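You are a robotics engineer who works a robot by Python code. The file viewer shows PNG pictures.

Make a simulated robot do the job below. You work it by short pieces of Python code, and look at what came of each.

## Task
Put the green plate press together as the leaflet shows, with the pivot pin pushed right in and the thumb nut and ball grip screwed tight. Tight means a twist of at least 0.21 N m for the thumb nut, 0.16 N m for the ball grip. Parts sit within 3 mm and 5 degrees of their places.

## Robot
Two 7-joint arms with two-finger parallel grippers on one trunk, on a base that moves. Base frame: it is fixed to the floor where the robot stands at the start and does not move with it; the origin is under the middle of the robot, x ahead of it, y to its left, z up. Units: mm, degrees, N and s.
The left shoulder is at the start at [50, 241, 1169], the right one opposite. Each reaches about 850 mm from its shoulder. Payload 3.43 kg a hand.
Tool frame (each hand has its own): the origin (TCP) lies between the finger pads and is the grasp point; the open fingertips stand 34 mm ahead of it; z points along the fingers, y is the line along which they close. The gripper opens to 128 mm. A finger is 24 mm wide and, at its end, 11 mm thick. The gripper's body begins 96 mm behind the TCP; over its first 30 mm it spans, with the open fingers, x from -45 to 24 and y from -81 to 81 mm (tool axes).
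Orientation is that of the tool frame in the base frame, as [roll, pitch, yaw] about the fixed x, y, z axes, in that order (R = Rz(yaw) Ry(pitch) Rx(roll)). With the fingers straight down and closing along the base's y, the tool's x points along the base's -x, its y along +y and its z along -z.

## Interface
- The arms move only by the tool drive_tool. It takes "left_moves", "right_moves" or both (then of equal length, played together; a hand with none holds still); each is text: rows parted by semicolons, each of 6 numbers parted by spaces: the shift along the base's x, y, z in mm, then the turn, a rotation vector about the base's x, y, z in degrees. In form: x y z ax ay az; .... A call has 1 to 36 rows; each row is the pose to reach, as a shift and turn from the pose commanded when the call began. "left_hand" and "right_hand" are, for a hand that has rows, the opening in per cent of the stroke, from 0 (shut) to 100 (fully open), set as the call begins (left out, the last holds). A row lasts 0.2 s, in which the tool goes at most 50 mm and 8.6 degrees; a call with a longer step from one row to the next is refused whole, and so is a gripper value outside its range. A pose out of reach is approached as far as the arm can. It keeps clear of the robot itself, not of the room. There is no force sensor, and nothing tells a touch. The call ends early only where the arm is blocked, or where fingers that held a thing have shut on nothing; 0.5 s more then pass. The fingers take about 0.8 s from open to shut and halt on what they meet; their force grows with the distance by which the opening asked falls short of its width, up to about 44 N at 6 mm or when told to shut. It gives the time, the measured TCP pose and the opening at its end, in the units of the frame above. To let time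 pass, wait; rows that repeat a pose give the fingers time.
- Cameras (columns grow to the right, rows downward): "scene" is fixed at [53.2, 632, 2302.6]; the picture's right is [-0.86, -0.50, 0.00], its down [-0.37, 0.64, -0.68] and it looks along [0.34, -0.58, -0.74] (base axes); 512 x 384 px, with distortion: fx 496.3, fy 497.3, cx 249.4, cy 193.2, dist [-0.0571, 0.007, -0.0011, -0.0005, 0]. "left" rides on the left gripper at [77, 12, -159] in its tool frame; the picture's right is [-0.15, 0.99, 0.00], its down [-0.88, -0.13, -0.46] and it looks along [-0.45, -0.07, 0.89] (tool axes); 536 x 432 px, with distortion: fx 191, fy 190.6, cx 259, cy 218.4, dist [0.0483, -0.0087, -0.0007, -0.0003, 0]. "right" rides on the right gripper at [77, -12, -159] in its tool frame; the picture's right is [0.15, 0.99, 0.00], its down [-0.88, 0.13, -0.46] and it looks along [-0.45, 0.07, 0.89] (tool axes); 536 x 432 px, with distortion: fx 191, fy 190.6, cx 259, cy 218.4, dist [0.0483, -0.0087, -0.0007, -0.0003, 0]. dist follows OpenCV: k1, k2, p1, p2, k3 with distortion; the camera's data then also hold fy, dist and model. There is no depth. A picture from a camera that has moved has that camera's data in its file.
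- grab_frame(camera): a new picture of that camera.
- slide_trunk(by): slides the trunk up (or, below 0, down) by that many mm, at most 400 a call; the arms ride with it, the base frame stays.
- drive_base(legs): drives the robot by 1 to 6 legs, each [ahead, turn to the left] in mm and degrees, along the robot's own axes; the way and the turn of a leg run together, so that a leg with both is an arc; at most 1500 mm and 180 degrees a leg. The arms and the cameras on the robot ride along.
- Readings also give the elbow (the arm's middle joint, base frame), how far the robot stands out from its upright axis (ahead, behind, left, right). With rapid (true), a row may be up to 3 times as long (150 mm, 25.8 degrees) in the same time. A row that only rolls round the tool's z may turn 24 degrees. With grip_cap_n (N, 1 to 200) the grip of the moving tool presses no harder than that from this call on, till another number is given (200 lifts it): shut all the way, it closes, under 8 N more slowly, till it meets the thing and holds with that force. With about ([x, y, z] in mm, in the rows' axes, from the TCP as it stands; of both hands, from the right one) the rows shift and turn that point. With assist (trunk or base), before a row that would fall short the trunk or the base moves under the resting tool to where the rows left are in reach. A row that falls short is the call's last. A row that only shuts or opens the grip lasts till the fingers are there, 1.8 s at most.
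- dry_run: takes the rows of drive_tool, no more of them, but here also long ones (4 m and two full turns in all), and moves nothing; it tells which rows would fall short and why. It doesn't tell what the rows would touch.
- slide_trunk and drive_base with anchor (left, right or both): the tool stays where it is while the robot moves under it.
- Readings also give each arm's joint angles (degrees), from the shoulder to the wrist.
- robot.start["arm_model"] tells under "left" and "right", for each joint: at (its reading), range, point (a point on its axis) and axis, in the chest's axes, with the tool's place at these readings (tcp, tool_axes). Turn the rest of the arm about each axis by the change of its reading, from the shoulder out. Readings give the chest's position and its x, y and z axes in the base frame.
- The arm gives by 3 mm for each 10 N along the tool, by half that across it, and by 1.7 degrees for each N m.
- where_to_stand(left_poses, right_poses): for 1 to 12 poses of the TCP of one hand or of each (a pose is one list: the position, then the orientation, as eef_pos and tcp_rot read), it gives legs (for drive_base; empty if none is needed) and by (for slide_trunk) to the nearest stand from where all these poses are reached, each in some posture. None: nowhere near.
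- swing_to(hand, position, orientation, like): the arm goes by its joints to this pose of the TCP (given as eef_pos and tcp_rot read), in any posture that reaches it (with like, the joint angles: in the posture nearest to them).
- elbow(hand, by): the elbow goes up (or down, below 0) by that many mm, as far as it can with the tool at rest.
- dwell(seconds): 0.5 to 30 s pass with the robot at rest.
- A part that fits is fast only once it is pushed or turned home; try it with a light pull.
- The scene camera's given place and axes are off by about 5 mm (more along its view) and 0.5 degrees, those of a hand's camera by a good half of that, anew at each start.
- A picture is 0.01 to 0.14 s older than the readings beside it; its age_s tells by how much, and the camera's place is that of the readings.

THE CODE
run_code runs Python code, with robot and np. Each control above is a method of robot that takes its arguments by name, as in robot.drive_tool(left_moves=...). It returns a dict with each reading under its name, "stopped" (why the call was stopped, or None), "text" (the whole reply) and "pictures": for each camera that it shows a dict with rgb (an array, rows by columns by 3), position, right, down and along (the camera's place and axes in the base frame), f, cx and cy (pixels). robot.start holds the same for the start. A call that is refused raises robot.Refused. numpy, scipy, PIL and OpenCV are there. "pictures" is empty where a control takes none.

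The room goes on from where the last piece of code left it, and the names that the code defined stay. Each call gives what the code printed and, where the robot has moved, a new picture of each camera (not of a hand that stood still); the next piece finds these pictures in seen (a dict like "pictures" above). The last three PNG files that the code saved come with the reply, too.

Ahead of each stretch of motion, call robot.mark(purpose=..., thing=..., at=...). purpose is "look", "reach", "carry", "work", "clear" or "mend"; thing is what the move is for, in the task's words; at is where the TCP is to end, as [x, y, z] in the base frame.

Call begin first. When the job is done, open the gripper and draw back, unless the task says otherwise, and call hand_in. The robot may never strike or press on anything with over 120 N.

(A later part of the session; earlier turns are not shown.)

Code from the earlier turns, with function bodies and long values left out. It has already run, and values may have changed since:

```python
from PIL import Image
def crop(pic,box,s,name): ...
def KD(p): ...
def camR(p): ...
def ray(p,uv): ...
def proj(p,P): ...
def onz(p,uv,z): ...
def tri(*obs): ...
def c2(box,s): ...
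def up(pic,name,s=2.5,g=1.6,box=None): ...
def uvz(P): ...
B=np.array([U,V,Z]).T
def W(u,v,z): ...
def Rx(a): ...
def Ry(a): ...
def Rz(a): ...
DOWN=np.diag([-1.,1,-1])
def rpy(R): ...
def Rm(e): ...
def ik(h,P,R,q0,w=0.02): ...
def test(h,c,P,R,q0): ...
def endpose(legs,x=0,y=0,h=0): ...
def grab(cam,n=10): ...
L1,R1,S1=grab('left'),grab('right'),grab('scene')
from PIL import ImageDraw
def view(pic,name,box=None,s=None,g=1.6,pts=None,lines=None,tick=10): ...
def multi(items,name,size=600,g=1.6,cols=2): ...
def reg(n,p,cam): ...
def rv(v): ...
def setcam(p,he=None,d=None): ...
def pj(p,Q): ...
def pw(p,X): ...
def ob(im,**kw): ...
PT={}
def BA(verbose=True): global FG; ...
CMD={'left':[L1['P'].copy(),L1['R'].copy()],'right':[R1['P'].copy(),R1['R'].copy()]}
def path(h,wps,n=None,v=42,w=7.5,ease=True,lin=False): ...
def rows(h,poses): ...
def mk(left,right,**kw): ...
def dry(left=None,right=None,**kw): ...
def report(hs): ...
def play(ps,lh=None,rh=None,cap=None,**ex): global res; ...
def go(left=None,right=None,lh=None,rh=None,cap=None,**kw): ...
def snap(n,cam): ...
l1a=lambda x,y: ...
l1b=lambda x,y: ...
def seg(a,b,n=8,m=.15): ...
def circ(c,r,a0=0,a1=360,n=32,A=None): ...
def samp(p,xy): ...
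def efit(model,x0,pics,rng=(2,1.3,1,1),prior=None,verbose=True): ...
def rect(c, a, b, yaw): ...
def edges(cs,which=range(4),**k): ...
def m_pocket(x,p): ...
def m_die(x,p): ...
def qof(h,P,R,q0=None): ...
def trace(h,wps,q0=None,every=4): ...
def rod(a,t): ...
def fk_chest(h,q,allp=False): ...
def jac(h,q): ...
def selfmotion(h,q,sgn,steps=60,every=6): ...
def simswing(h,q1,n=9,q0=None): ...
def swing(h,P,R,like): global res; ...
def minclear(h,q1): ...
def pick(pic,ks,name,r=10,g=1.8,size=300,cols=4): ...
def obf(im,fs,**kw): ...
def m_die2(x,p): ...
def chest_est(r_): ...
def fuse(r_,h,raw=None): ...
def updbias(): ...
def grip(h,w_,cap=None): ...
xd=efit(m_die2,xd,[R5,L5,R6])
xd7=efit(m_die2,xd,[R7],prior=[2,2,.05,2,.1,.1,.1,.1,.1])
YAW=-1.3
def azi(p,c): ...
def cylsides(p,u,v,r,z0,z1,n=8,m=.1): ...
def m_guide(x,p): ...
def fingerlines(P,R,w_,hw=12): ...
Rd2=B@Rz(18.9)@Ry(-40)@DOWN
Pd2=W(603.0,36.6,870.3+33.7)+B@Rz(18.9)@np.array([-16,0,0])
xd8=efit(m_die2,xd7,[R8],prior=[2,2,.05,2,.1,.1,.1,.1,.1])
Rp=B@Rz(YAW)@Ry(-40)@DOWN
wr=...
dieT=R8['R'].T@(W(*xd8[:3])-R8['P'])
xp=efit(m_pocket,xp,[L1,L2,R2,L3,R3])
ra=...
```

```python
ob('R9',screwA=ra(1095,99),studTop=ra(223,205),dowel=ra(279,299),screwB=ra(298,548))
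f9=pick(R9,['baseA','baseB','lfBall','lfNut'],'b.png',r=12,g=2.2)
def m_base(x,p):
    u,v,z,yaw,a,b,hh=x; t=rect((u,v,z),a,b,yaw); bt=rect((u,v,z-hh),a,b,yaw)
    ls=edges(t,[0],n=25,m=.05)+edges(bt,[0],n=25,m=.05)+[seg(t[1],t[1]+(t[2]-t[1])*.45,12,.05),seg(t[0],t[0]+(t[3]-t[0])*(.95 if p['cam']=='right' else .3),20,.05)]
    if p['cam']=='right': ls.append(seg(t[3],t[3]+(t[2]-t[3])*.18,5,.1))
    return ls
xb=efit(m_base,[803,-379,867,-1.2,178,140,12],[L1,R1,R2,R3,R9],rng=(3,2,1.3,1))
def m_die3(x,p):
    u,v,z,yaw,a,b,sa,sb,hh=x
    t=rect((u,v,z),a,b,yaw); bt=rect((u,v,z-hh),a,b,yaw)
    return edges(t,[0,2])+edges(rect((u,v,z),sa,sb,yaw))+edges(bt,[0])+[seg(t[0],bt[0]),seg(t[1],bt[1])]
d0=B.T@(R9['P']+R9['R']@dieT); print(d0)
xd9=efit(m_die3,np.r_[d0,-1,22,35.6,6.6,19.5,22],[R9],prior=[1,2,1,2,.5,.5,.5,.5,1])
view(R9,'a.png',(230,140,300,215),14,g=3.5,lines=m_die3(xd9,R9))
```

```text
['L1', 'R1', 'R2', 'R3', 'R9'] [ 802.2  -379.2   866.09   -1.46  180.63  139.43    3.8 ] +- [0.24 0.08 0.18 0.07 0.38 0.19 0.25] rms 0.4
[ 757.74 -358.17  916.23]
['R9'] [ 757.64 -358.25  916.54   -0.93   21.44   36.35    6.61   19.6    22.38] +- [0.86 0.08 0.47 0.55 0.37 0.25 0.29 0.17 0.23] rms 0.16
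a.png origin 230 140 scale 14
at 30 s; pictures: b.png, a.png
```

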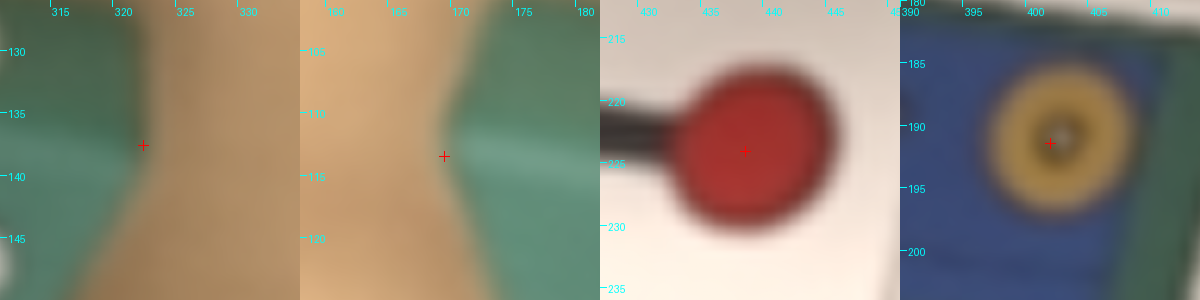

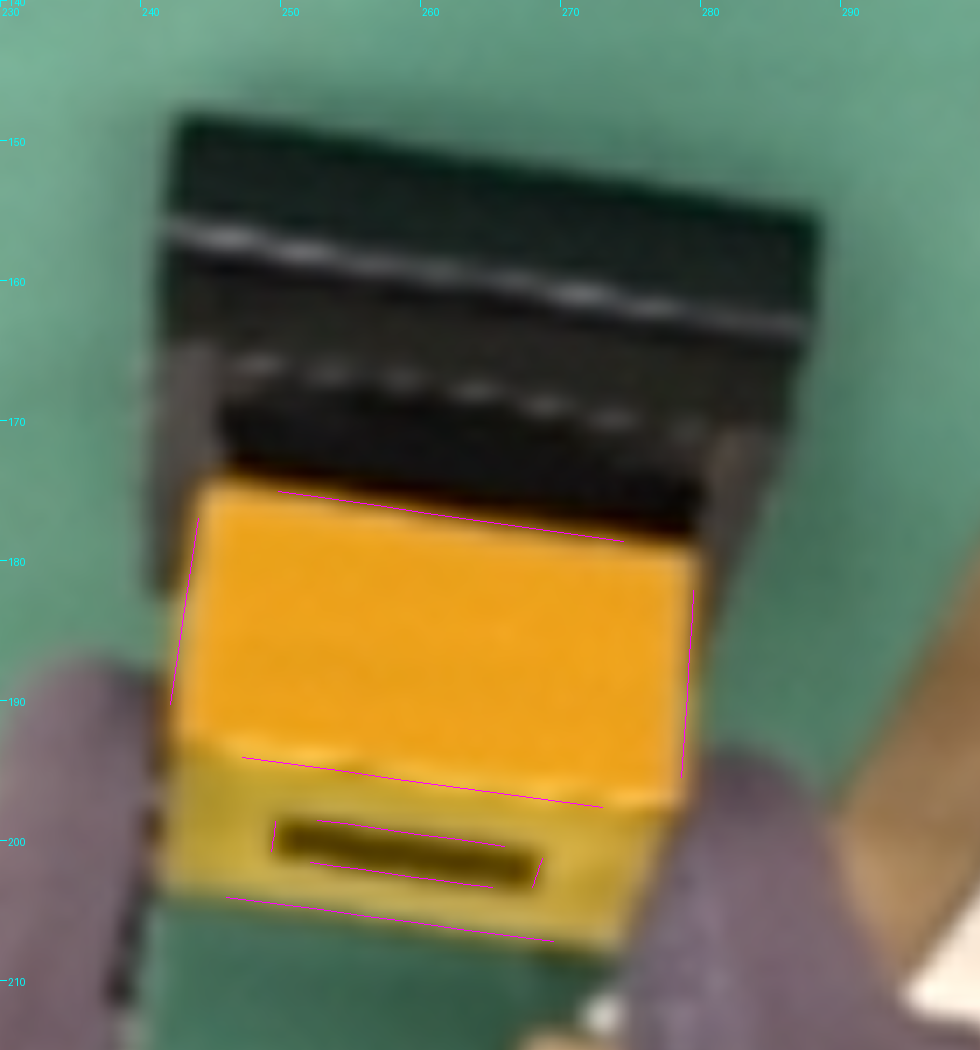

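```python
obf('R9',f9,lfBall=(755,148),lfNut=(1060,138),baseA=(152,155),baseB=(447,137))
BA(['screwA','screwB','studTop','dowel','guide','baseA','baseB','nut','fBig','fSmall'])
def m_pocket2(x,p):
    u,v,z,yaw,a,b,t,hh=x
    o=rect((u,v,z),a+2*t,b+2*t,yaw); i=rect((u,v,z),a,b,yaw); bt=rect((u,v,z-hh),a+2*t,b+2*t,yaw)
    if p['name'] in('L1','L2','L3','R2','R3'): return edges(o)+edges(i)+edges(bt,[0])
    return edges(i,[0])+edges(bt,[0])+[seg(o[0],bt[0]),seg(o[1],bt[1]),seg(o[0],o[3])]+[seg(i[0],i[0]+(i[3]-i[0])*.4,4,.3),seg(i[1],i[1]+(i[2]-i[1])*.4,4,.3)]
xp2=efit(m_pocket2,np.r_[xp[:7],21],[L1,L2,L3,R2,R3,R9])
xp2r=efit(m_pocket2,xp2,[R2,R3,R9])
xp9=efit(m_pocket2,xp2,[R9],prior=[.5,2,.5,.2,.1,.3,.1,.5])
setcam(R8); xd8=efit(m_die3,xd8,[R8],prior=[2,2,.05,2,.1,.1,.1,.1,.1]); xd=efit(m_die2,xd,[R5,L5,R6])
dieT=R8['R'].T@(W(*xd8[:3])-R8['P']); d0=B.T@(R9['P']+R9['R']@dieT); print(dieT,d0,uvz(R9['P']))
xd9=efit(m_die3,np.r_[d0,-1,22,35.6,6.6,19.5,22],[R9],prior=[.3,2,.5,2,.5,.5,.5,.5,1])
```

```text
left [ 0.85 -0.43 -2.81  0.06  0.05  0.01] +- [0.43 0.31 0.77 0.06 0.1  0.05]
right [-2.28  0.42  4.01 -0.11  0.04 -0.05] +- [0.36 0.28 0.8  0.06 0.09 0.05]
scene [ 2.67  0.94 -5.62  0.16 -0.27 -0.44] +- [4.44 3.77 5.03 0.15 0.17 0.11]
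FG [11.49  0.68 33.53]
guide [ 756.5 -358.  1011.2] [0.6 0.5 0.7] {'S0': 0.1, 'L0': 0.3, 'L1': 0.5, 'R1': 0.4, 'L2': 0.6, 'R2': 0.4, 'L4': 0.5}
screwA [ 724.7 -319.   869.3] [0.7 0.4 0.8] {'S0': 0.5, 'L0': 0.1, 'R0': 0.3, 'L1': 0.1, 'R1': 0.2, 'L2': 0.2, 'R2': 0.3, 'R9': 0.0}
nut [617.3 -75.9 875.6] [0.7 0.4 0.7] {'R0': 0.0, 'L1': 0.1, 'R1': 0.2, 'R2': 0.1, 'R5': 0.1, 'L4': 0.1}
fBig [ 630.8 -135.   865.7] [0.7 0.4 0.8] {'R0': 0.7, 'L1': 0.2, 'R1': 0.5, 'L2': 0.3, 'R5': 0.2, 'L4': 0.3}
fSmall [ 596.8 -133.9  865. ] [0.7 0.4 0.8] {'L1': 0.0, 'R1': 0.1, 'R5': 0.1, 'L4': 0.2}
studTop [ 743.7 -423.3  888. ] [0.9 0.6 0.9] {'L1': 0.4, 'R1': 0.2, 'R2': 0.2, 'R9': 0.3}
baseB [ 712.4 -446.2  865.5] [0.8 0.7 1.1] {'L1': 0.4, 'R1': 0.3, 'R2': 0.5, 'R9': 0.2}
screwB [ 878.4 -438.7  868.6] [1.1 0.7 1. ] {'R1': 0.4, 'L2': 0.2, 'R2': 0.3, 'R9': 0.1}
dowel [ 776.9 -424.2  877.6] [0.9 0.7 0.9] {'L2': 0.1, 'R2': 0.1, 'R9': 0.1}
baseA [ 714.3 -307.3  866.2] [0.8 0.4 0.8] {'L2': 0.7, 'R2': 0.5, 'L1': 0.8, 'R9': 0.2}
['L1', 'L2', 'L3', 'R2', 'R3', 'R9'] [ 756.93 -357.81  888.19   -1.35   22.6    36.44    5.31   21.46] +- [0.12 0.06 0.14 0.29 0.19 0.14 0.09 0.2 ] rms 0.33
['R2', 'R3', 'R9'] [ 755.87 -357.79  888.97   -1.56   22.04   36.23    5.63   21.03] +- [0.41 0.09 0.55 0.35 0.26 0.2  0.12 0.26] rms 0.3
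['R9'] [ 756.71 -357.52  888.12   -1.14   22.6    36.67    5.53   20.8 ] +- [0.49 0.1  0.4  0.31 0.1  0.24 0.15 0.46] rms 0.3
['R8'] [604.07  37.37 881.56  19.71  22.18  35.73   6.66  19.59  21.39] +- [0.17 0.09 0.05 0.64 0.17 0.14 0.1  0.09 0.09] rms 0.32
['R5', 'L5', 'R6'] [602.39  37.29 881.72  19.07  21.51  35.29   6.66  19.53  21.38] +- [0.11 0.07 0.14 0.31 0.26 0.12 0.19 0.14 0.22] rms 0.35
[ 2.06  0.1  28.02] [ 757.92 -358.1   916.21] [ 741.6 -357.8  939.1]
['R9'] [ 757.93 -358.16  916.41   -0.9    21.42   36.37    6.6    19.6    22.41] +- [0.29 0.07 0.17 0.55 0.36 0.19 0.29 0.15 0.2 ] rms 0.16
at 30 s; pictures: none, as the robot has not moved
```

```python
def rel(h,du=0,dv=0,dz=0): return CMD[h][0]+W(du,dv,dz)
Rp=B@Rz(-1.55)@Ry(-40.1)@DOWN
go(None,[(rel('right',-.4,.6,-4),Rp),(rel('right',-.4,.6,-9.5),Rp)],v=5,ease=False)
snap('R10','right')
d0=B.T@(R10['P']+R10['R']@dieT); print(d0)
xd10=efit(m_die3,np.r_[d0,xd9[3:]],[R10],prior=[.3,2,.5,2,.5,.5,.5,.5,2])
view(R10,'a.png',(230,145,300,220),14,g=3.5,lines=m_pocket2(xp9,R10))
```

```text
right at [ 741.4 -357.1  930. ] err [ 0.8   0.25 -0.51] rot [ 0.14 -0.21 -0.05] w 35.3 q [89.6, 63.5, -117.9, 135.2, -153.6, 72.1, -80.7]
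stopped None trunk [-398.0, 3.0] base [220.2, -216.7, -6.3]
[ 757.96 -357.2   907.12]
['R10'] [ 757.94 -357.24  907.04   -1.04   23.89   36.17    6.57   19.67   19.45] +- [0.29 0.07 0.18 0.55 0.57 0.18 0.36 0.15 0.28] rms 0.31
a.png origin 230 145 scale 14
at 31 s; pictures: scene, right, a.png
```

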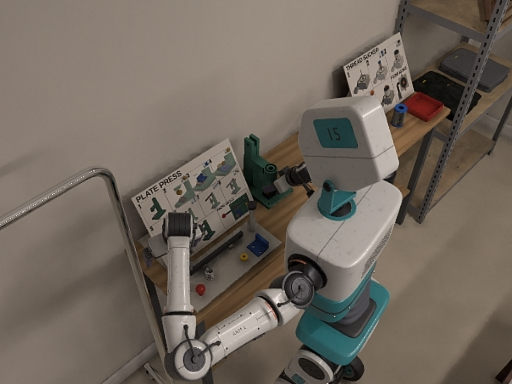

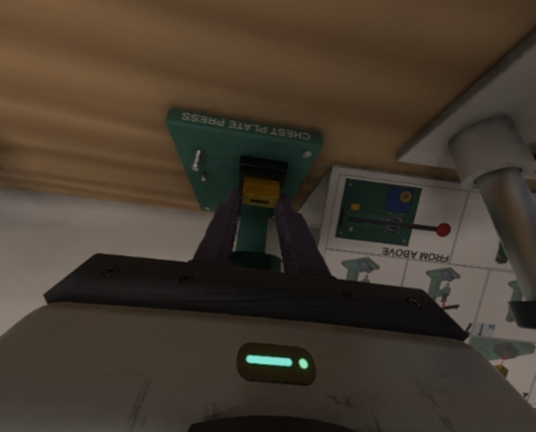

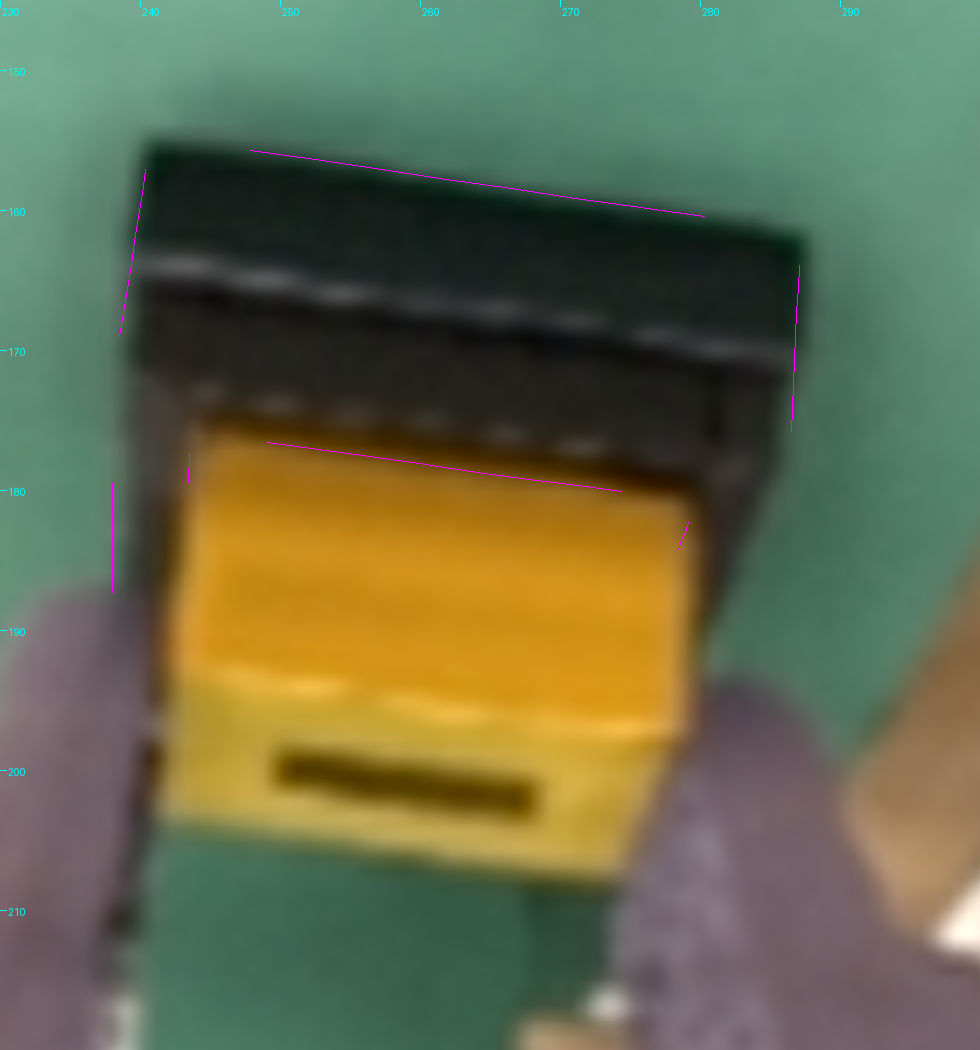

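```python
def prof(p,a,b,wd=10,step=.5):
    a=np.array(a,float);b=np.array(b,float);L=np.linalg.norm(b-a);t=(b-a)/L;n=np.array([-t[1],t[0]])
    s_=np.arange(0,L,step); xy=a+s_[:,None,None]*t+np.linspace(-wd,wd,21)[None,:,None]*n
    return s_,samp(p,xy).mean(1)
def plot(curves,name,size=(1200,500)):
    im=Image.new('RGB',size,'white');d=ImageDraw.Draw(im)
    x1=max(c[0].max() for c in curves);x0=min(c[0].min() for c in curves);y1=max(c[1].max() for c in curves);y0=min(c[1].min() for c in curves)
    for x in np.arange(np.ceil(x0),x1,max(1,round((x1-x0)/25))): X=(x-x0)/(x1-x0)*size[0]; d.line([(X,0),(X,size[1])],fill=(220,220,220)); d.text((X+2,2),'%g'%x,fill='black')
    for c,col in zip(curves,['red','blue','green','black','orange']): d.line([((x-x0)/(x1-x0)*size[0],size[1]-10-(y-y0)/(y1-y0)*(size[1]-30)) for x,y in zip(*c)],fill=col,width=2)
    im.save(name)
cs=[]
for p in(R9,R10,R8):
    s_,I=prof(p,(263.3,168),(257,215),7,.25); y=I[:,0]-I[:,2]; cs.append((s_,y/y.max()))
plot(cs,'a.png')
```

```text
at 31 s; pictures: a.png
```

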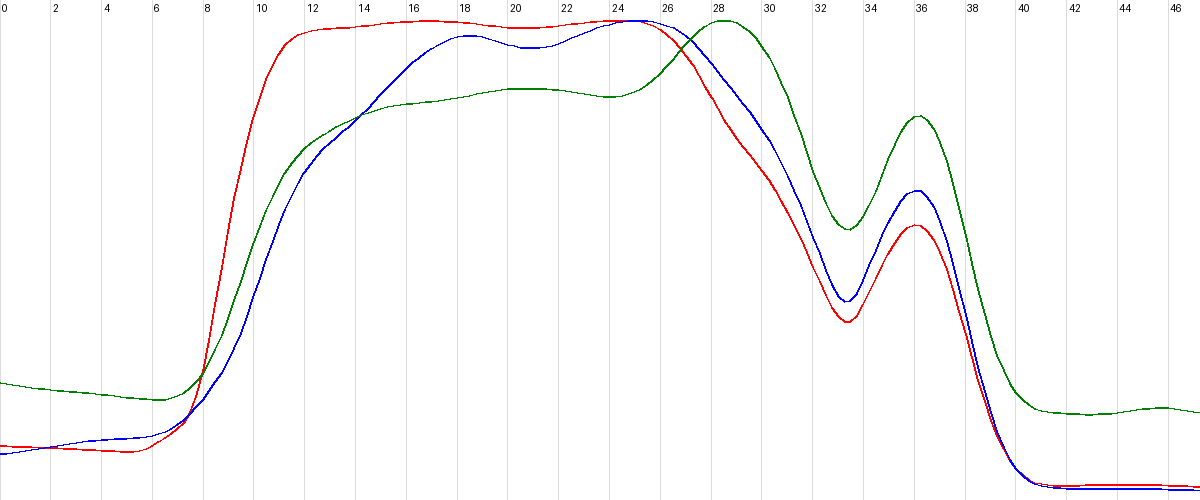

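```python
go(None,[(rel('right',-.4,0,-6),None)],v=3,ease=False)
snap('R11','right')
cs=[]
for p in(R10,R11):
    s_,I=prof(p,(263.3,168),(257,215),7,.25); y=I[:,0]-I[:,2]; cs.append((s_,y/y.max()))
plot(cs,'b.png')
view(R11,'a.png',(230,145,300,220),14,g=3.5,lines=m_pocket2(xp9,R11))
```

```text
right at [ 741.5 -357.1  925.4] err [1.33 0.3  0.89] rot [ 0.18 -0.42  0.01] w 35.3 q [88.8, 63.3, -118.2, 134.9, -154.9, 71.8, -80.1]
stopped None trunk [-398.0, 3.0] base [220.2, -216.7, -6.3]
a.png origin 230 145 scale 14
at 32 s; pictures: scene, right, b.png, a.png
```

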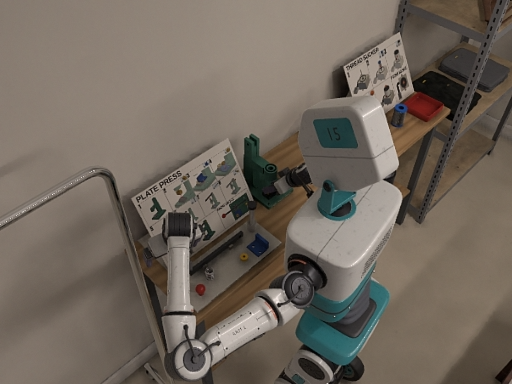

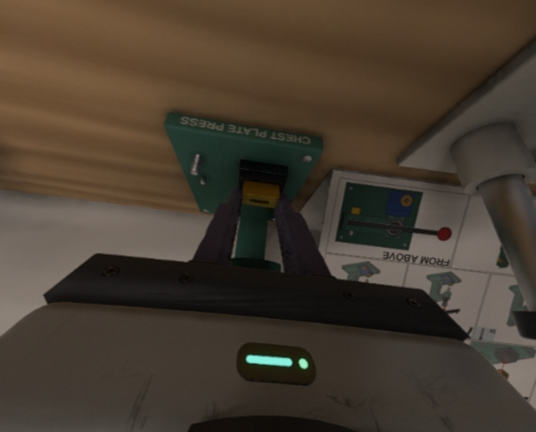

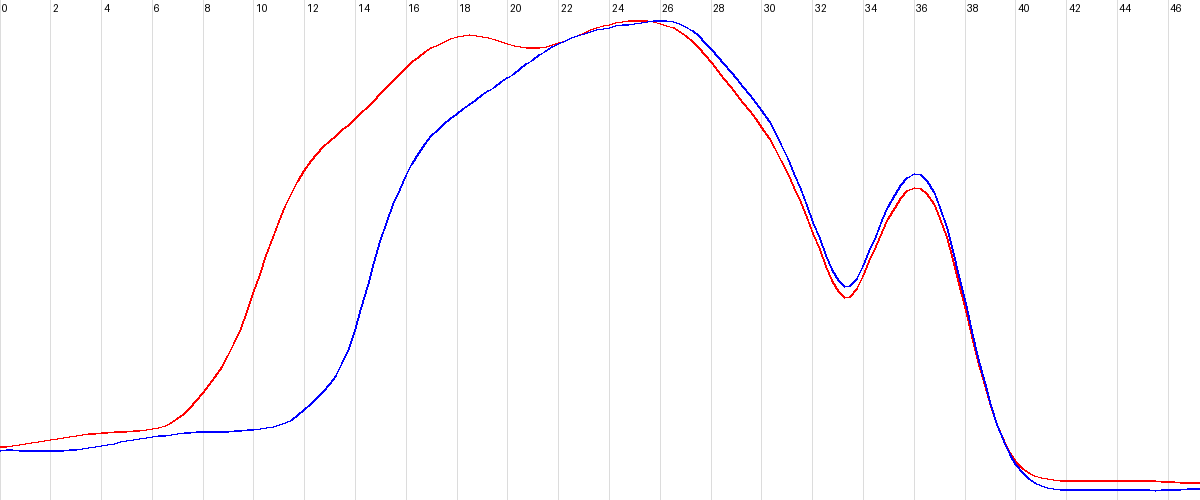

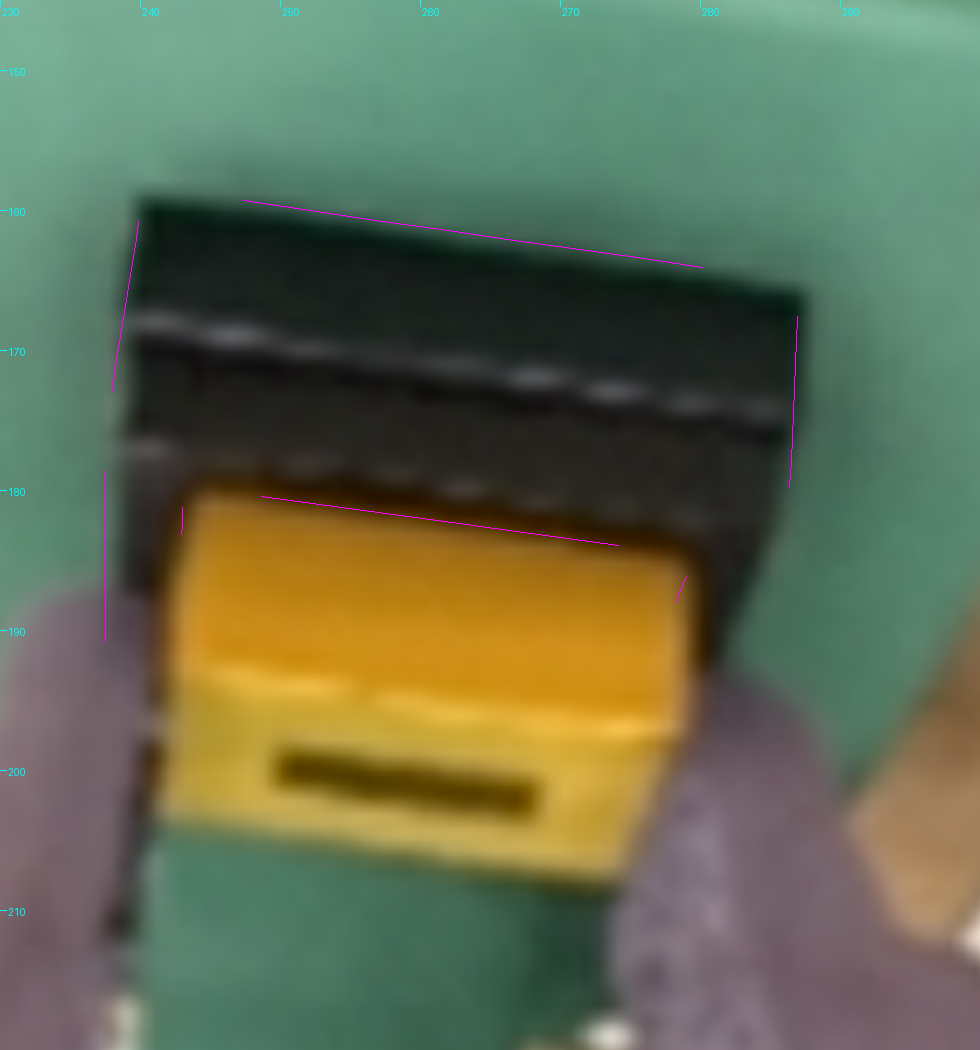

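```python
robot.mark(purpose='work',thing='die',at=rel('right',0,0,-3).round().tolist())
go(None,[(rel('right',.3,0,-3),None)],v=2,ease=False)
snap('R12','right')
cs=[]
for p in(R11,R12):
    s_,I=prof(p,(263.3,168),(257,215),7,.25); y=I[:,0]-I[:,2]; cs.append((s_,y/y.max()))
plot(cs,'b.png')
```

```text
right at [ 741.8 -357.5  924.1] err [ 1.34 -0.07  2.57] rot [ 0.04 -0.49 -0.08] w 35.3 q [88.6, 63.2, -118.3, 134.7, -155.2, 71.8, -80.0]
stopped None trunk [-398.0, 3.0] base [220.2, -216.7, -6.3]
at 33 s; pictures: scene, b.png
```

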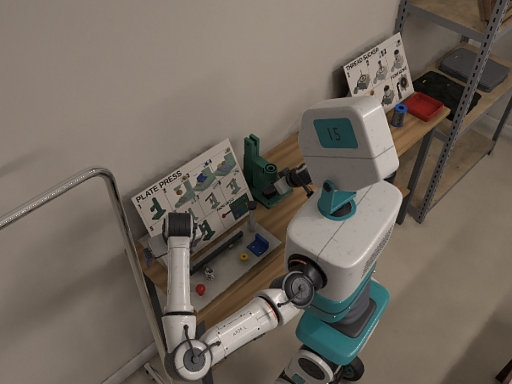

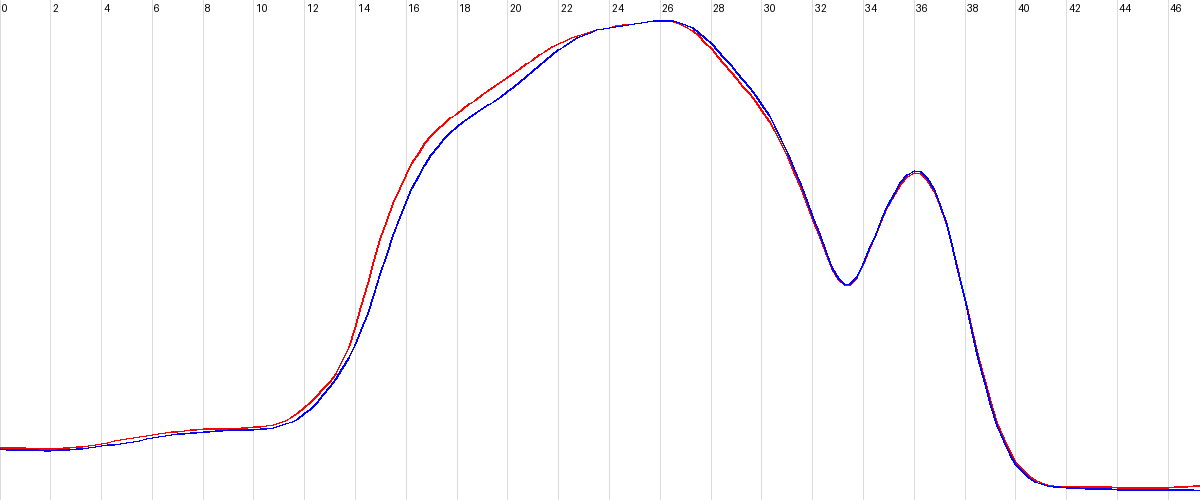

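```python
go(None,[(rel('right',1,0,-3.5),None)],v=2,ease=False,cap=200)
snap('R13','right')
cs=[]
for p in(R11,R12,R13):
    s_,I=prof(p,(263.3,168),(257,215),7,.25); y=I[:,0]-I[:,2]; cs.append((s_,y/y.max()))
plot(cs,'b.png')
```

```text
right at [ 741.6 -356.8  923.6] err [0.13 0.63 5.56] rot [-0.12 -0.51  0.05] w 35.1 q [88.4, 62.9, -118.2, 134.6, -155.2, 72.0, -80.0]
stopped None trunk [-398.0, 3.0] base [220.1, -216.7, -6.3]
at 33 s; pictures: scene, b.png
```

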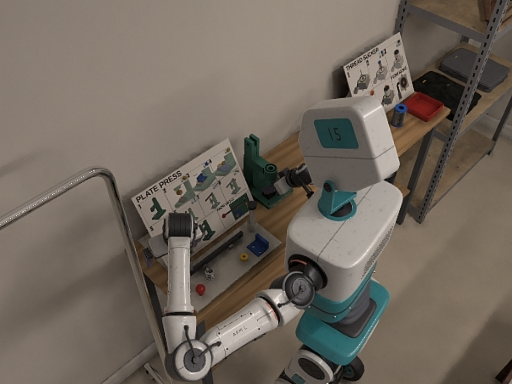

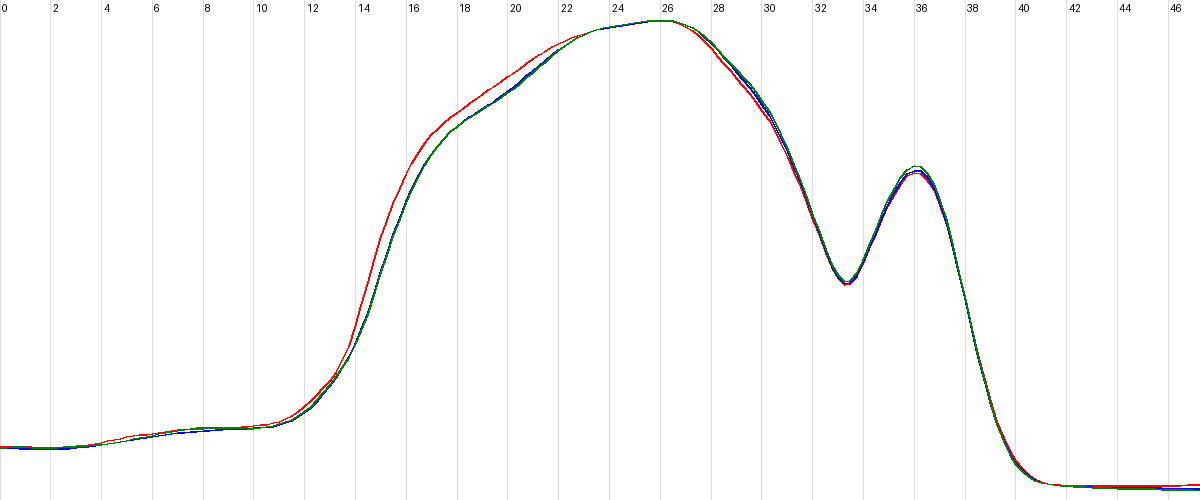

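```python
go(None,[(rel('right',-.5,0,8),None)],v=4,ease=False)
snap('R14','right')
cs=[]
for p in(R13,R14):
    s_,I=prof(p,(263.3,168),(257,215),7,.25); y=I[:,0]-I[:,2]; cs.append((s_,y/y.max()))
plot(cs,'b.png')
```

```text
right at [ 741.6 -357.   926.4] err [0.58 0.45 0.39] rot [-0.27  0.03  0.03] w 35.1 q [89.0, 63.0, -117.9, 134.7, -153.9, 72.2, -80.8]
stopped None trunk [-398.0, 3.0] base [220.2, -216.7, -6.3]
at 34 s; pictures: scene, b.png
```

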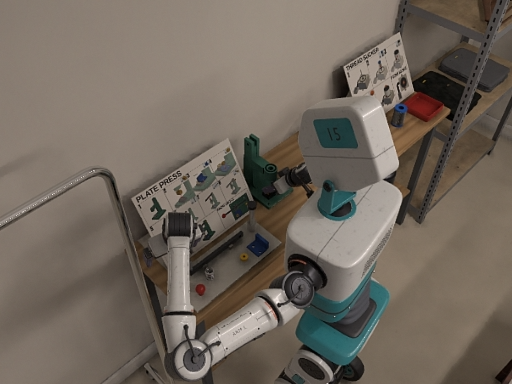

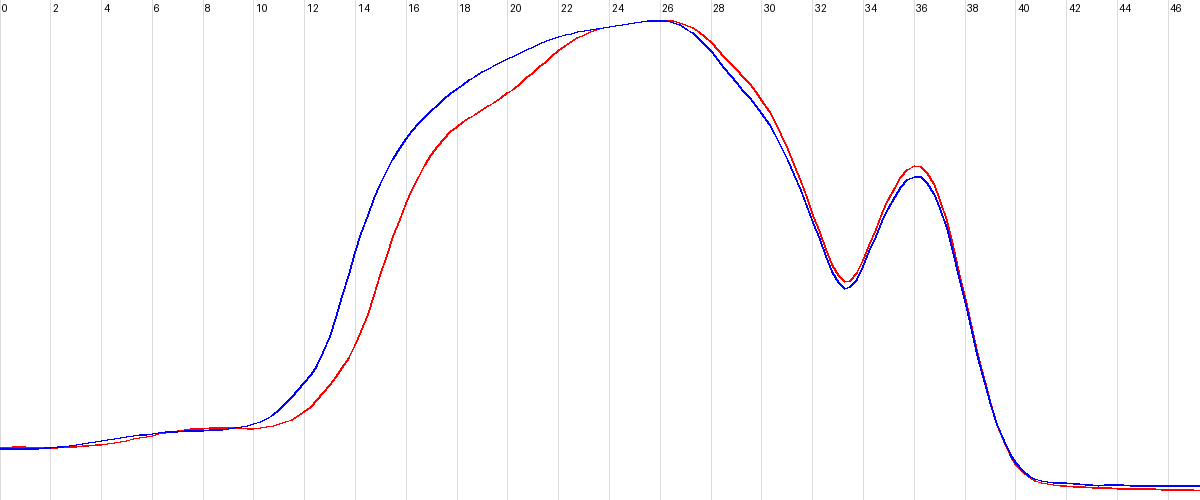

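```python
go(None,[(rel('right',0,0,-3.2),None)],v=4,ease=False)
robot.mark(purpose='clear',thing='die',at=W(690,-358,960).round().tolist())
grip('right',50)
snap('R15','right')
def fence_geo(x):
    u,v,z,yaw,L,Wd,t,H,h1u,h1v,r1,h2u,h2v,r2=x   # origin: middle of the wall's outer face, z = plate top ; +y across the plate
    A=B@Rz(yaw); o=W(u,v,z); f=lambda a,b,c:o+A@np.array([a,b,c]); return f,A
def m_fence(x,p):
    u,v,z,yaw,L,Wd,t,H,h1u,h1v,r1,h2u,h2v,r2=x; f,A=fence_geo(x)
    top=[f(-L/2,0,H),f(-L/2,t,H),f(L/2,t,H),f(L/2,0,H)]; pl=[f(-L/2,t,0),f(-L/2,Wd,0),f(L/2,Wd,0),f(L/2,t,0)]
    ls=edges(top,[1,3],n=14)+edges(top,[0,2],n=4,m=.3)
    if p['name']!='R2': ls+=[circ(f(h1u,h1v,0),r1,n=16),circ(f(h2u,h2v,0),r2,n=16)]+edges(pl,[2])
    if p['name'] in('R2','R4','R1','R3'): ls+=edges(pl,[1],n=14)
    if p['name'] in('R5','L4'): ls+=edges(pl,[0,1],n=14)
    return ls
xf=efit(m_fence,[617,-171,865,1.8,58,54,11,31,15,35.5,4.3,-19,37.5,3.5],[R5,L1,R2,L4,R4,R1],rng=(2.5,2,1.3,1,1))
multi([(p,pw(p,W(617,-145,875)),r_,dict(lines=m_fence(xf,p),g=2.2)) for p,r_ in((R5,62),(R2,45),(R4,25))]+[(R15,(225,175),65,dict(g=2.5))],'a.png')
```

```text
right at [ 742.4 -357.   924.4] err [1.35 0.35 1.62] rot [-0.23 -0.22  0.04] w 35.1 q [88.6, 62.9, -117.9, 134.5, -154.4, 72.1, -80.5]
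stopped None trunk [-398.0, 3.0] base [220.2, -216.7, -6.3]
right at [ 741.4 -357.   923.5] err [0.43 0.41 0.67] rot [0.18 0.16 0.12] w 50.1 q [88.6, 63.3, -117.9, 134.5, -154.2, 71.4, -80.7]
stopped None trunk [-398.0, 3.0] base [220.2, -216.7, -6.3]
['R5', 'L1', 'R2', 'L4', 'R4', 'R1'] [ 615.56 -171.07  865.24   -1.46   59.91   54.59   11.62   29.87   14.28   36.5     4.44  -19.8    36.69    3.29] +- [0.09 0.06 0.07 0.14 0.12 0.09 0.09 0.09 0.13 0.13 0.08 0.11 0.13 0.06] rms 0.24
at 36 s; pictures: scene, right, a.png
```

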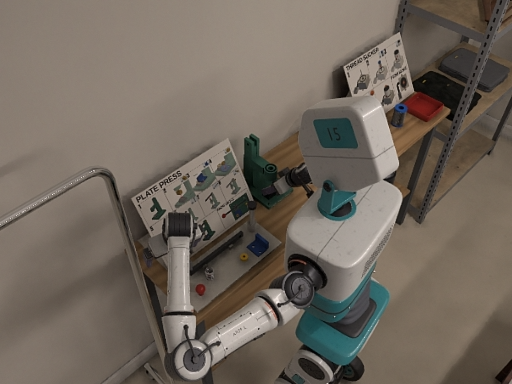

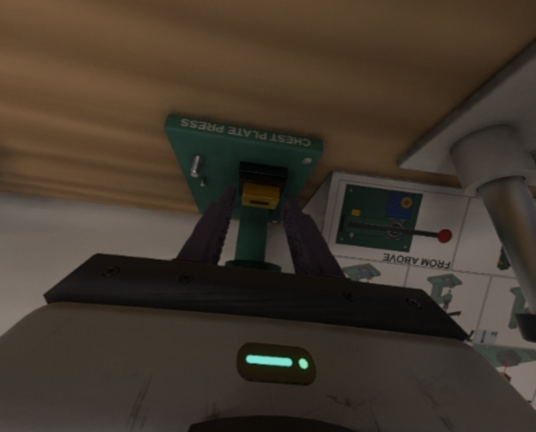

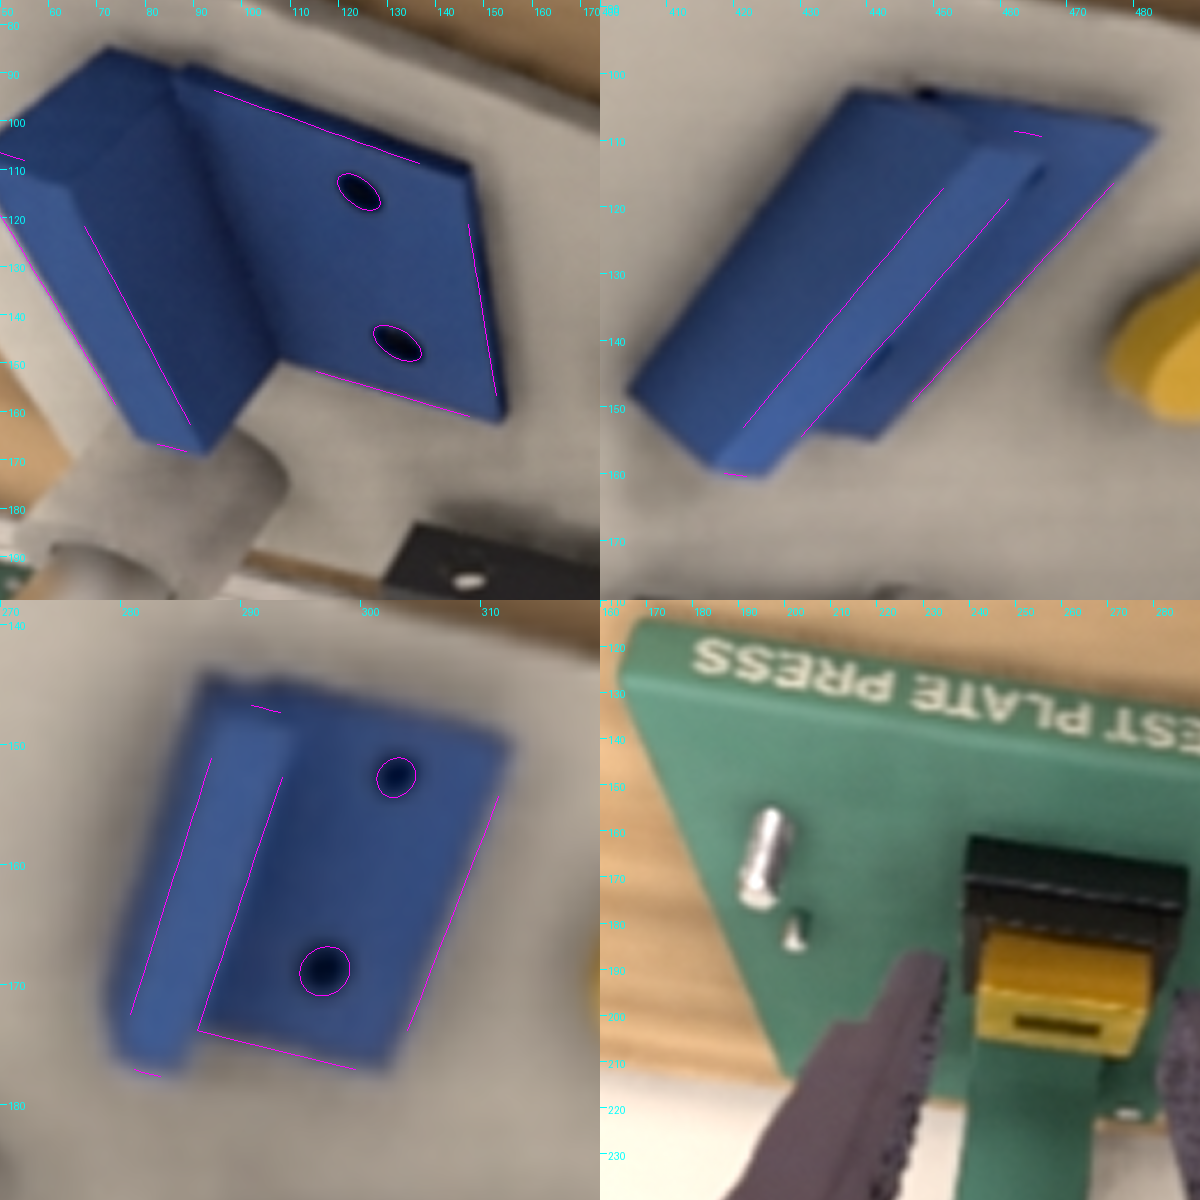

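```python
al=20
for nm,y0,tl in(('top',90,al),('under',-90,-al)):
    Rk=B@Rz(y0-1.4)@Ry(tl)@DOWN; Rl=B@Rz(-y0-1.4)@Ry(tl)@DOWN
    for q7 in(-150,-20,140):
        print(nm,'pick',qof('right',W(617,-160,905),Rk,[85,20,-100,110,-100,80,q7]),'place',qof('right',W(756,-398,915),Rl,[85,60,-100,110,-100,80,q7]))
```

```text
top pick (array([  87.,    8., -105.,  101.,  -92.,   95., -167.]), np.float64(0.0), array([ 657.3, -367.5, 1203.2])) place (array([ 83.,  69., -98.,  99., -78.,  64., -55.]), np.float64(0.0), array([ 514.9, -646.3, 1208.2]))
top pick (array([  87.,    8., -105.,  101.,  -91.,   94., -167.]), np.float64(0.0), array([ 657.4, -366.6, 1206.7])) place (array([ 79.,  69., -93.,  99., -79.,  66., -55.]), np.float64(0.0), array([ 513.2, -646.8, 1201.3]))
top pick (array([ 126.,  -21., -146.,  101.,  -41.,   49.,  172.]), np.float64(0.0), array([ 569.5, -231.9, 1381. ])) place (array([ 76.,  69., -88.,  99., -80.,  67., -55.]), np.float64(0.0), array([ 511.7, -647. , 1194.7]))
under pick (array([  83.,    9., -101.,  101.,  -95.,   99.,   12.]), np.float64(0.0), array([ 655.4, -372.4, 1183.7])) place (array([ 117.,   58., -147.,  122., -120.,   39., -172.]), np.float64(94.6), array([ 544.3, -617.1, 1290. ]))
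under pick (array([  86.,    9., -104.,  101.,  -92.,   96.,   12.]), np.float64(0.0), array([ 657.1, -368.3, 1200.9])) place (array([  85.,   69., -100.,   99.,  -77.,   64.,  124.]), np.float64(0.0), array([ 515.6, -646. , 1211.4]))
under pick (array([  87.,    8., -105.,  101.,  -91.,   95.,   13.]), np.float64(0.0), array([ 657.4, -366.8, 1206.3])) place (array([ 80.,  69., -94.,  99., -79.,  66., 125.]), np.float64(0.0), array([ 513.4, -646.8, 1202.2]))
at 36 s; pictures: none, as the robot has not moved
```

```python
al=18
Rk=B@Rz(90-1.5)@Ry(al)@DOWN
tipc=W(617.4,-165.3,876)
Pk=tipc-34*Rk[:,2]+W(0,-3,0)
print(uvz(Pk),[uvz(Pk+Rk@np.array([x,0,34])) for x in(-12,12)])
wr=[(W(690,-355,965),B@Rz(2)@Ry(-30)@DOWN),(W(622,-265,995),B@Rz(45)@Ry(-3)@DOWN),(W(613,-160,975),B@Rz(80)@Ry(15)@DOWN),(Pk-33*Rk[:,2],Rk)]
dry(None,wr+[(Pk,Rk)]); trace('right',wr+[(Pk,Rk)],every=3)
```

```text
[ 617.7 -157.8  908.3] [array([ 617.7, -156.9,  872.3]), array([ 617.1, -179.7,  879.7])]
every row is in reach
0 [ 722.5 -357.8  938.6] [  92.   66. -117.  138. -148.   73.  -84.] 0.0 [ 529.2 -637.2 1221.6]
3 [ 665.1 -337.3  979.1] [ 103.   67. -112.  143. -118.   75. -106.] 0.0 [ 520.4 -642.3 1249.5]
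6 [ 634.6 -297.5  992.4] [ 107.   57. -108.  138.  -98.   76. -123.] 0.0 [ 558.3 -608.9 1272. ]
9 [ 618.3 -247.6  994.4] [ 105.   41. -105.  128.  -85.   80. -138.] 0.0 [ 610.  -540.6 1285.9]
12 [ 612.1 -183.3  984.6] [ 102.   21. -104.  114.  -79.   86. -152.] 0.0 [ 649.3 -434.2 1283.3]
15 [ 618.  -149.4  928.7] [  96.    7. -109.  101.  -84.   88. -168.] 0.0 [ 656.5 -358.4 1251. ]
16 [ 617.7 -157.8  908.3] [  94.    7. -111.  102.  -86.   86. -168.] 0.0 [ 657.5 -362.9 1240.9]
at 36 s; pictures: scene
```

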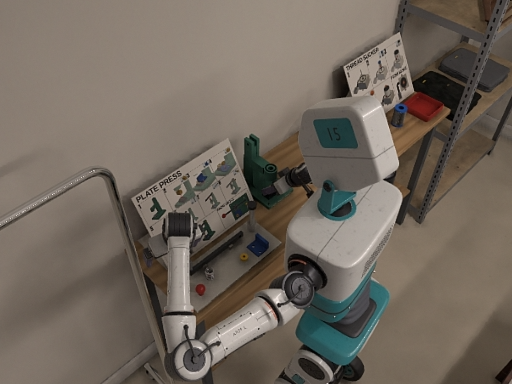

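```python
robot.mark(purpose='reach',thing='fence',at=Pk.round().tolist())
go(None,wr,rh=74)
snap('R16','right')
def m_fence2(x,p):
    u,v,z,yaw,L,Wd,t,H,h1u,h1v,r1,h2u,h2v,r2=x; f,A=fence_geo(x)
    top=[f(-L/2+3.6,0,H),f(-L/2+3.6,t,H),f(L/2,t,H),f(L/2,0,H)]; pl=[f(-L/2+1.5,t,0),f(-L/2+1.5,Wd,0),f(L/2,Wd,0),f(L/2,t,0)]
    return edges(top,[1,3],n=14)+[circ(f(h1u,h1v,0),r1,n=16),circ(f(h2u,h2v,0),r2,n=16)]+edges(pl,[1],n=14)
view(R16,'a.png',(190,150,330,270),8,g=1.6,lines=m_fence2(xf,R16))
```

```text
right at [ 618.8 -148.   939.4] err [ 0.83 -0.36 -0.29] rot [-0.09  0.02 -0.13] w 74.2 q [97.6, 6.3, -109.2, 101.2, -81.9, 88.3, -168.1]
stopped None trunk [-398.0, 3.0] base [220.2, -216.7, -6.3]
a.png origin 190 150 scale 8
at 39 s; pictures: scene, right, a.png
```

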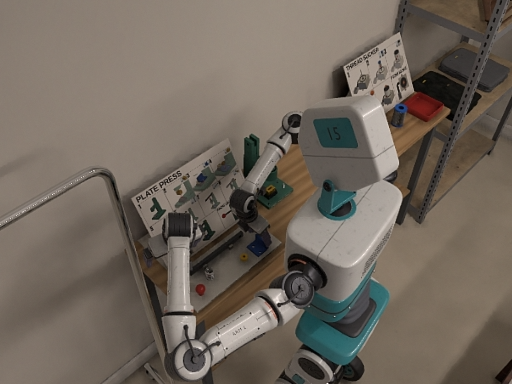

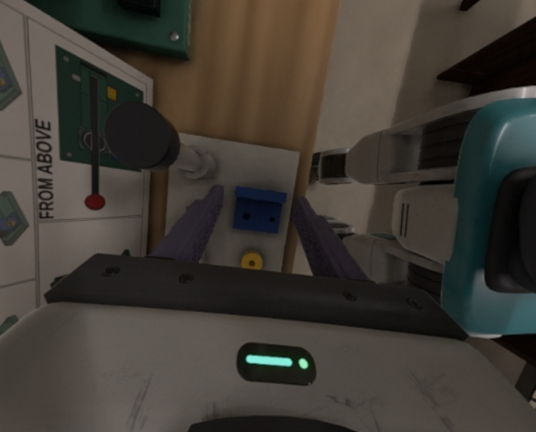

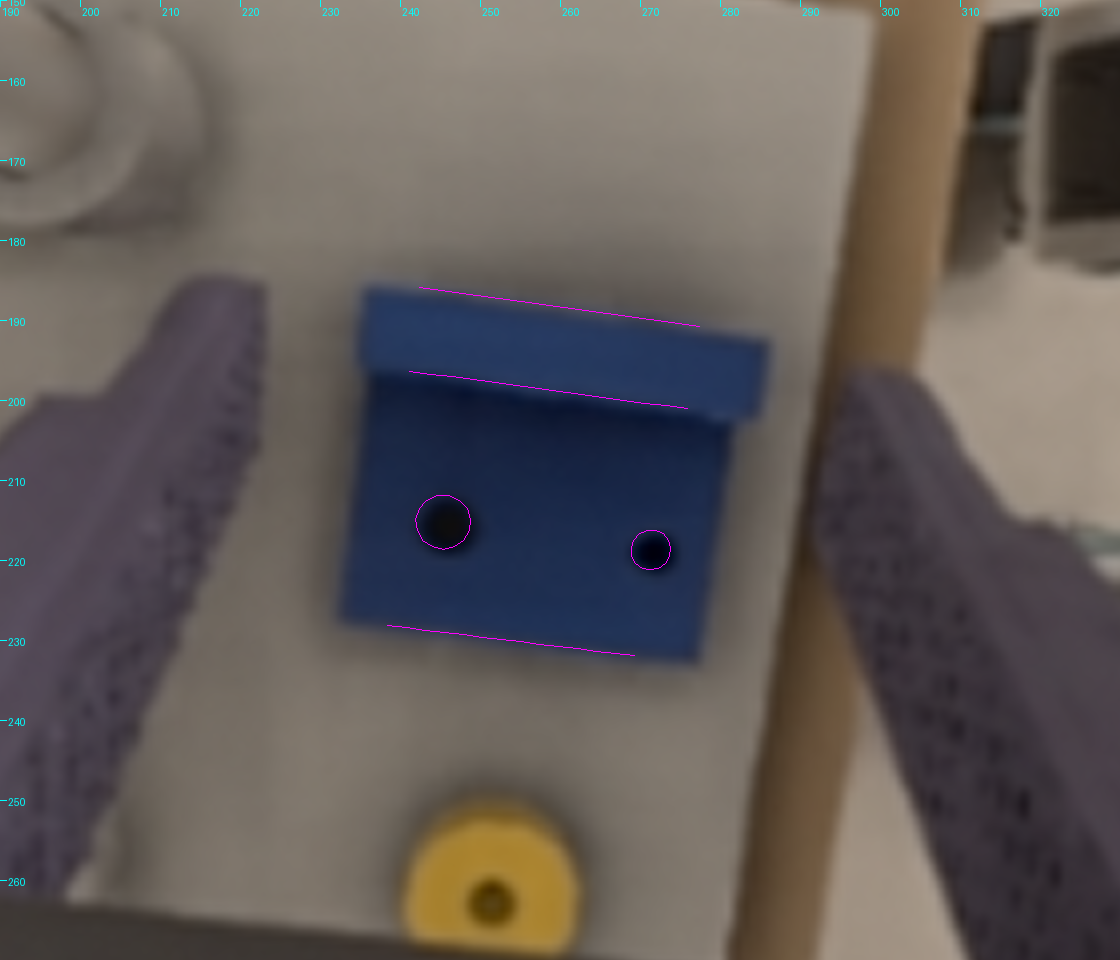

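```python
ra=lambda x,y:(190+x/8,150+y/8)
e1,e2=onz(R16,ra(360,330),895),onz(R16,ra(767,380),895); print(uvz(e1),uvz(e2))
ob('R16',fBig=ra(447,525),fSmall=ra(654,552),nut=ra(492,903),fC1=ra(700,665),fC2=ra(337,621),matNR=ra(872,10))
uc=uvz((e1+e2)/2)[0]
Pk2=Pk+W(uc-617.4-.6,.4,0)
go(None,[(Pk2,Rk)],v=18)
grip('right',0,200)
snap('R17','right')
xf17=efit(m_fence2,xf,[R17],prior=[2,2,.05,2]+[.2]*10)
view(R17,'a.png',(190,150,330,270),8,g=1.6,lines=m_fence2(xf17,R17))
view(R16,'b.png',(20,0,230,230),5,g=1.8)
```

```text
[ 644.6 -164.9  895. ] [ 587.2 -164.2  895. ]
right at [ 615.9 -157.8  909. ] err [ 0.34 -0.39  0.66] rot [ 0.02 -0.02 -0.25] w 74.2 q [94.8, 7.1, -112.0, 102.2, -85.5, 85.6, -167.1]
stopped None trunk [-398.0, 3.0] base [220.2, -216.7, -6.3]
right at [ 616.6 -158.   908.6] err [ 0.99 -0.61  0.31] rot [ 0.04 -0.06  0.18] w 57.0 q [94.8, 7.1, -112.1, 102.2, -85.7, 85.6, -167.4]
stopped None trunk [-398.0, 3.0] base [220.2, -216.7, -6.3]
['R17'] [ 615.08 -170.81  865.25   -1.11   59.91   54.78   11.83   29.86   14.34   36.79    4.48  -19.87   36.69    3.27] +- [0.25 0.12 0.05 0.28 0.2  0.15 0.14 0.2  0.17 0.19 0.09 0.17 0.16 0.09] rms 0.19
a.png origin 190 150 scale 8
b.png origin 20 0 scale 5
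at 41 s; pictures: scene, right, a.png, b.png
```

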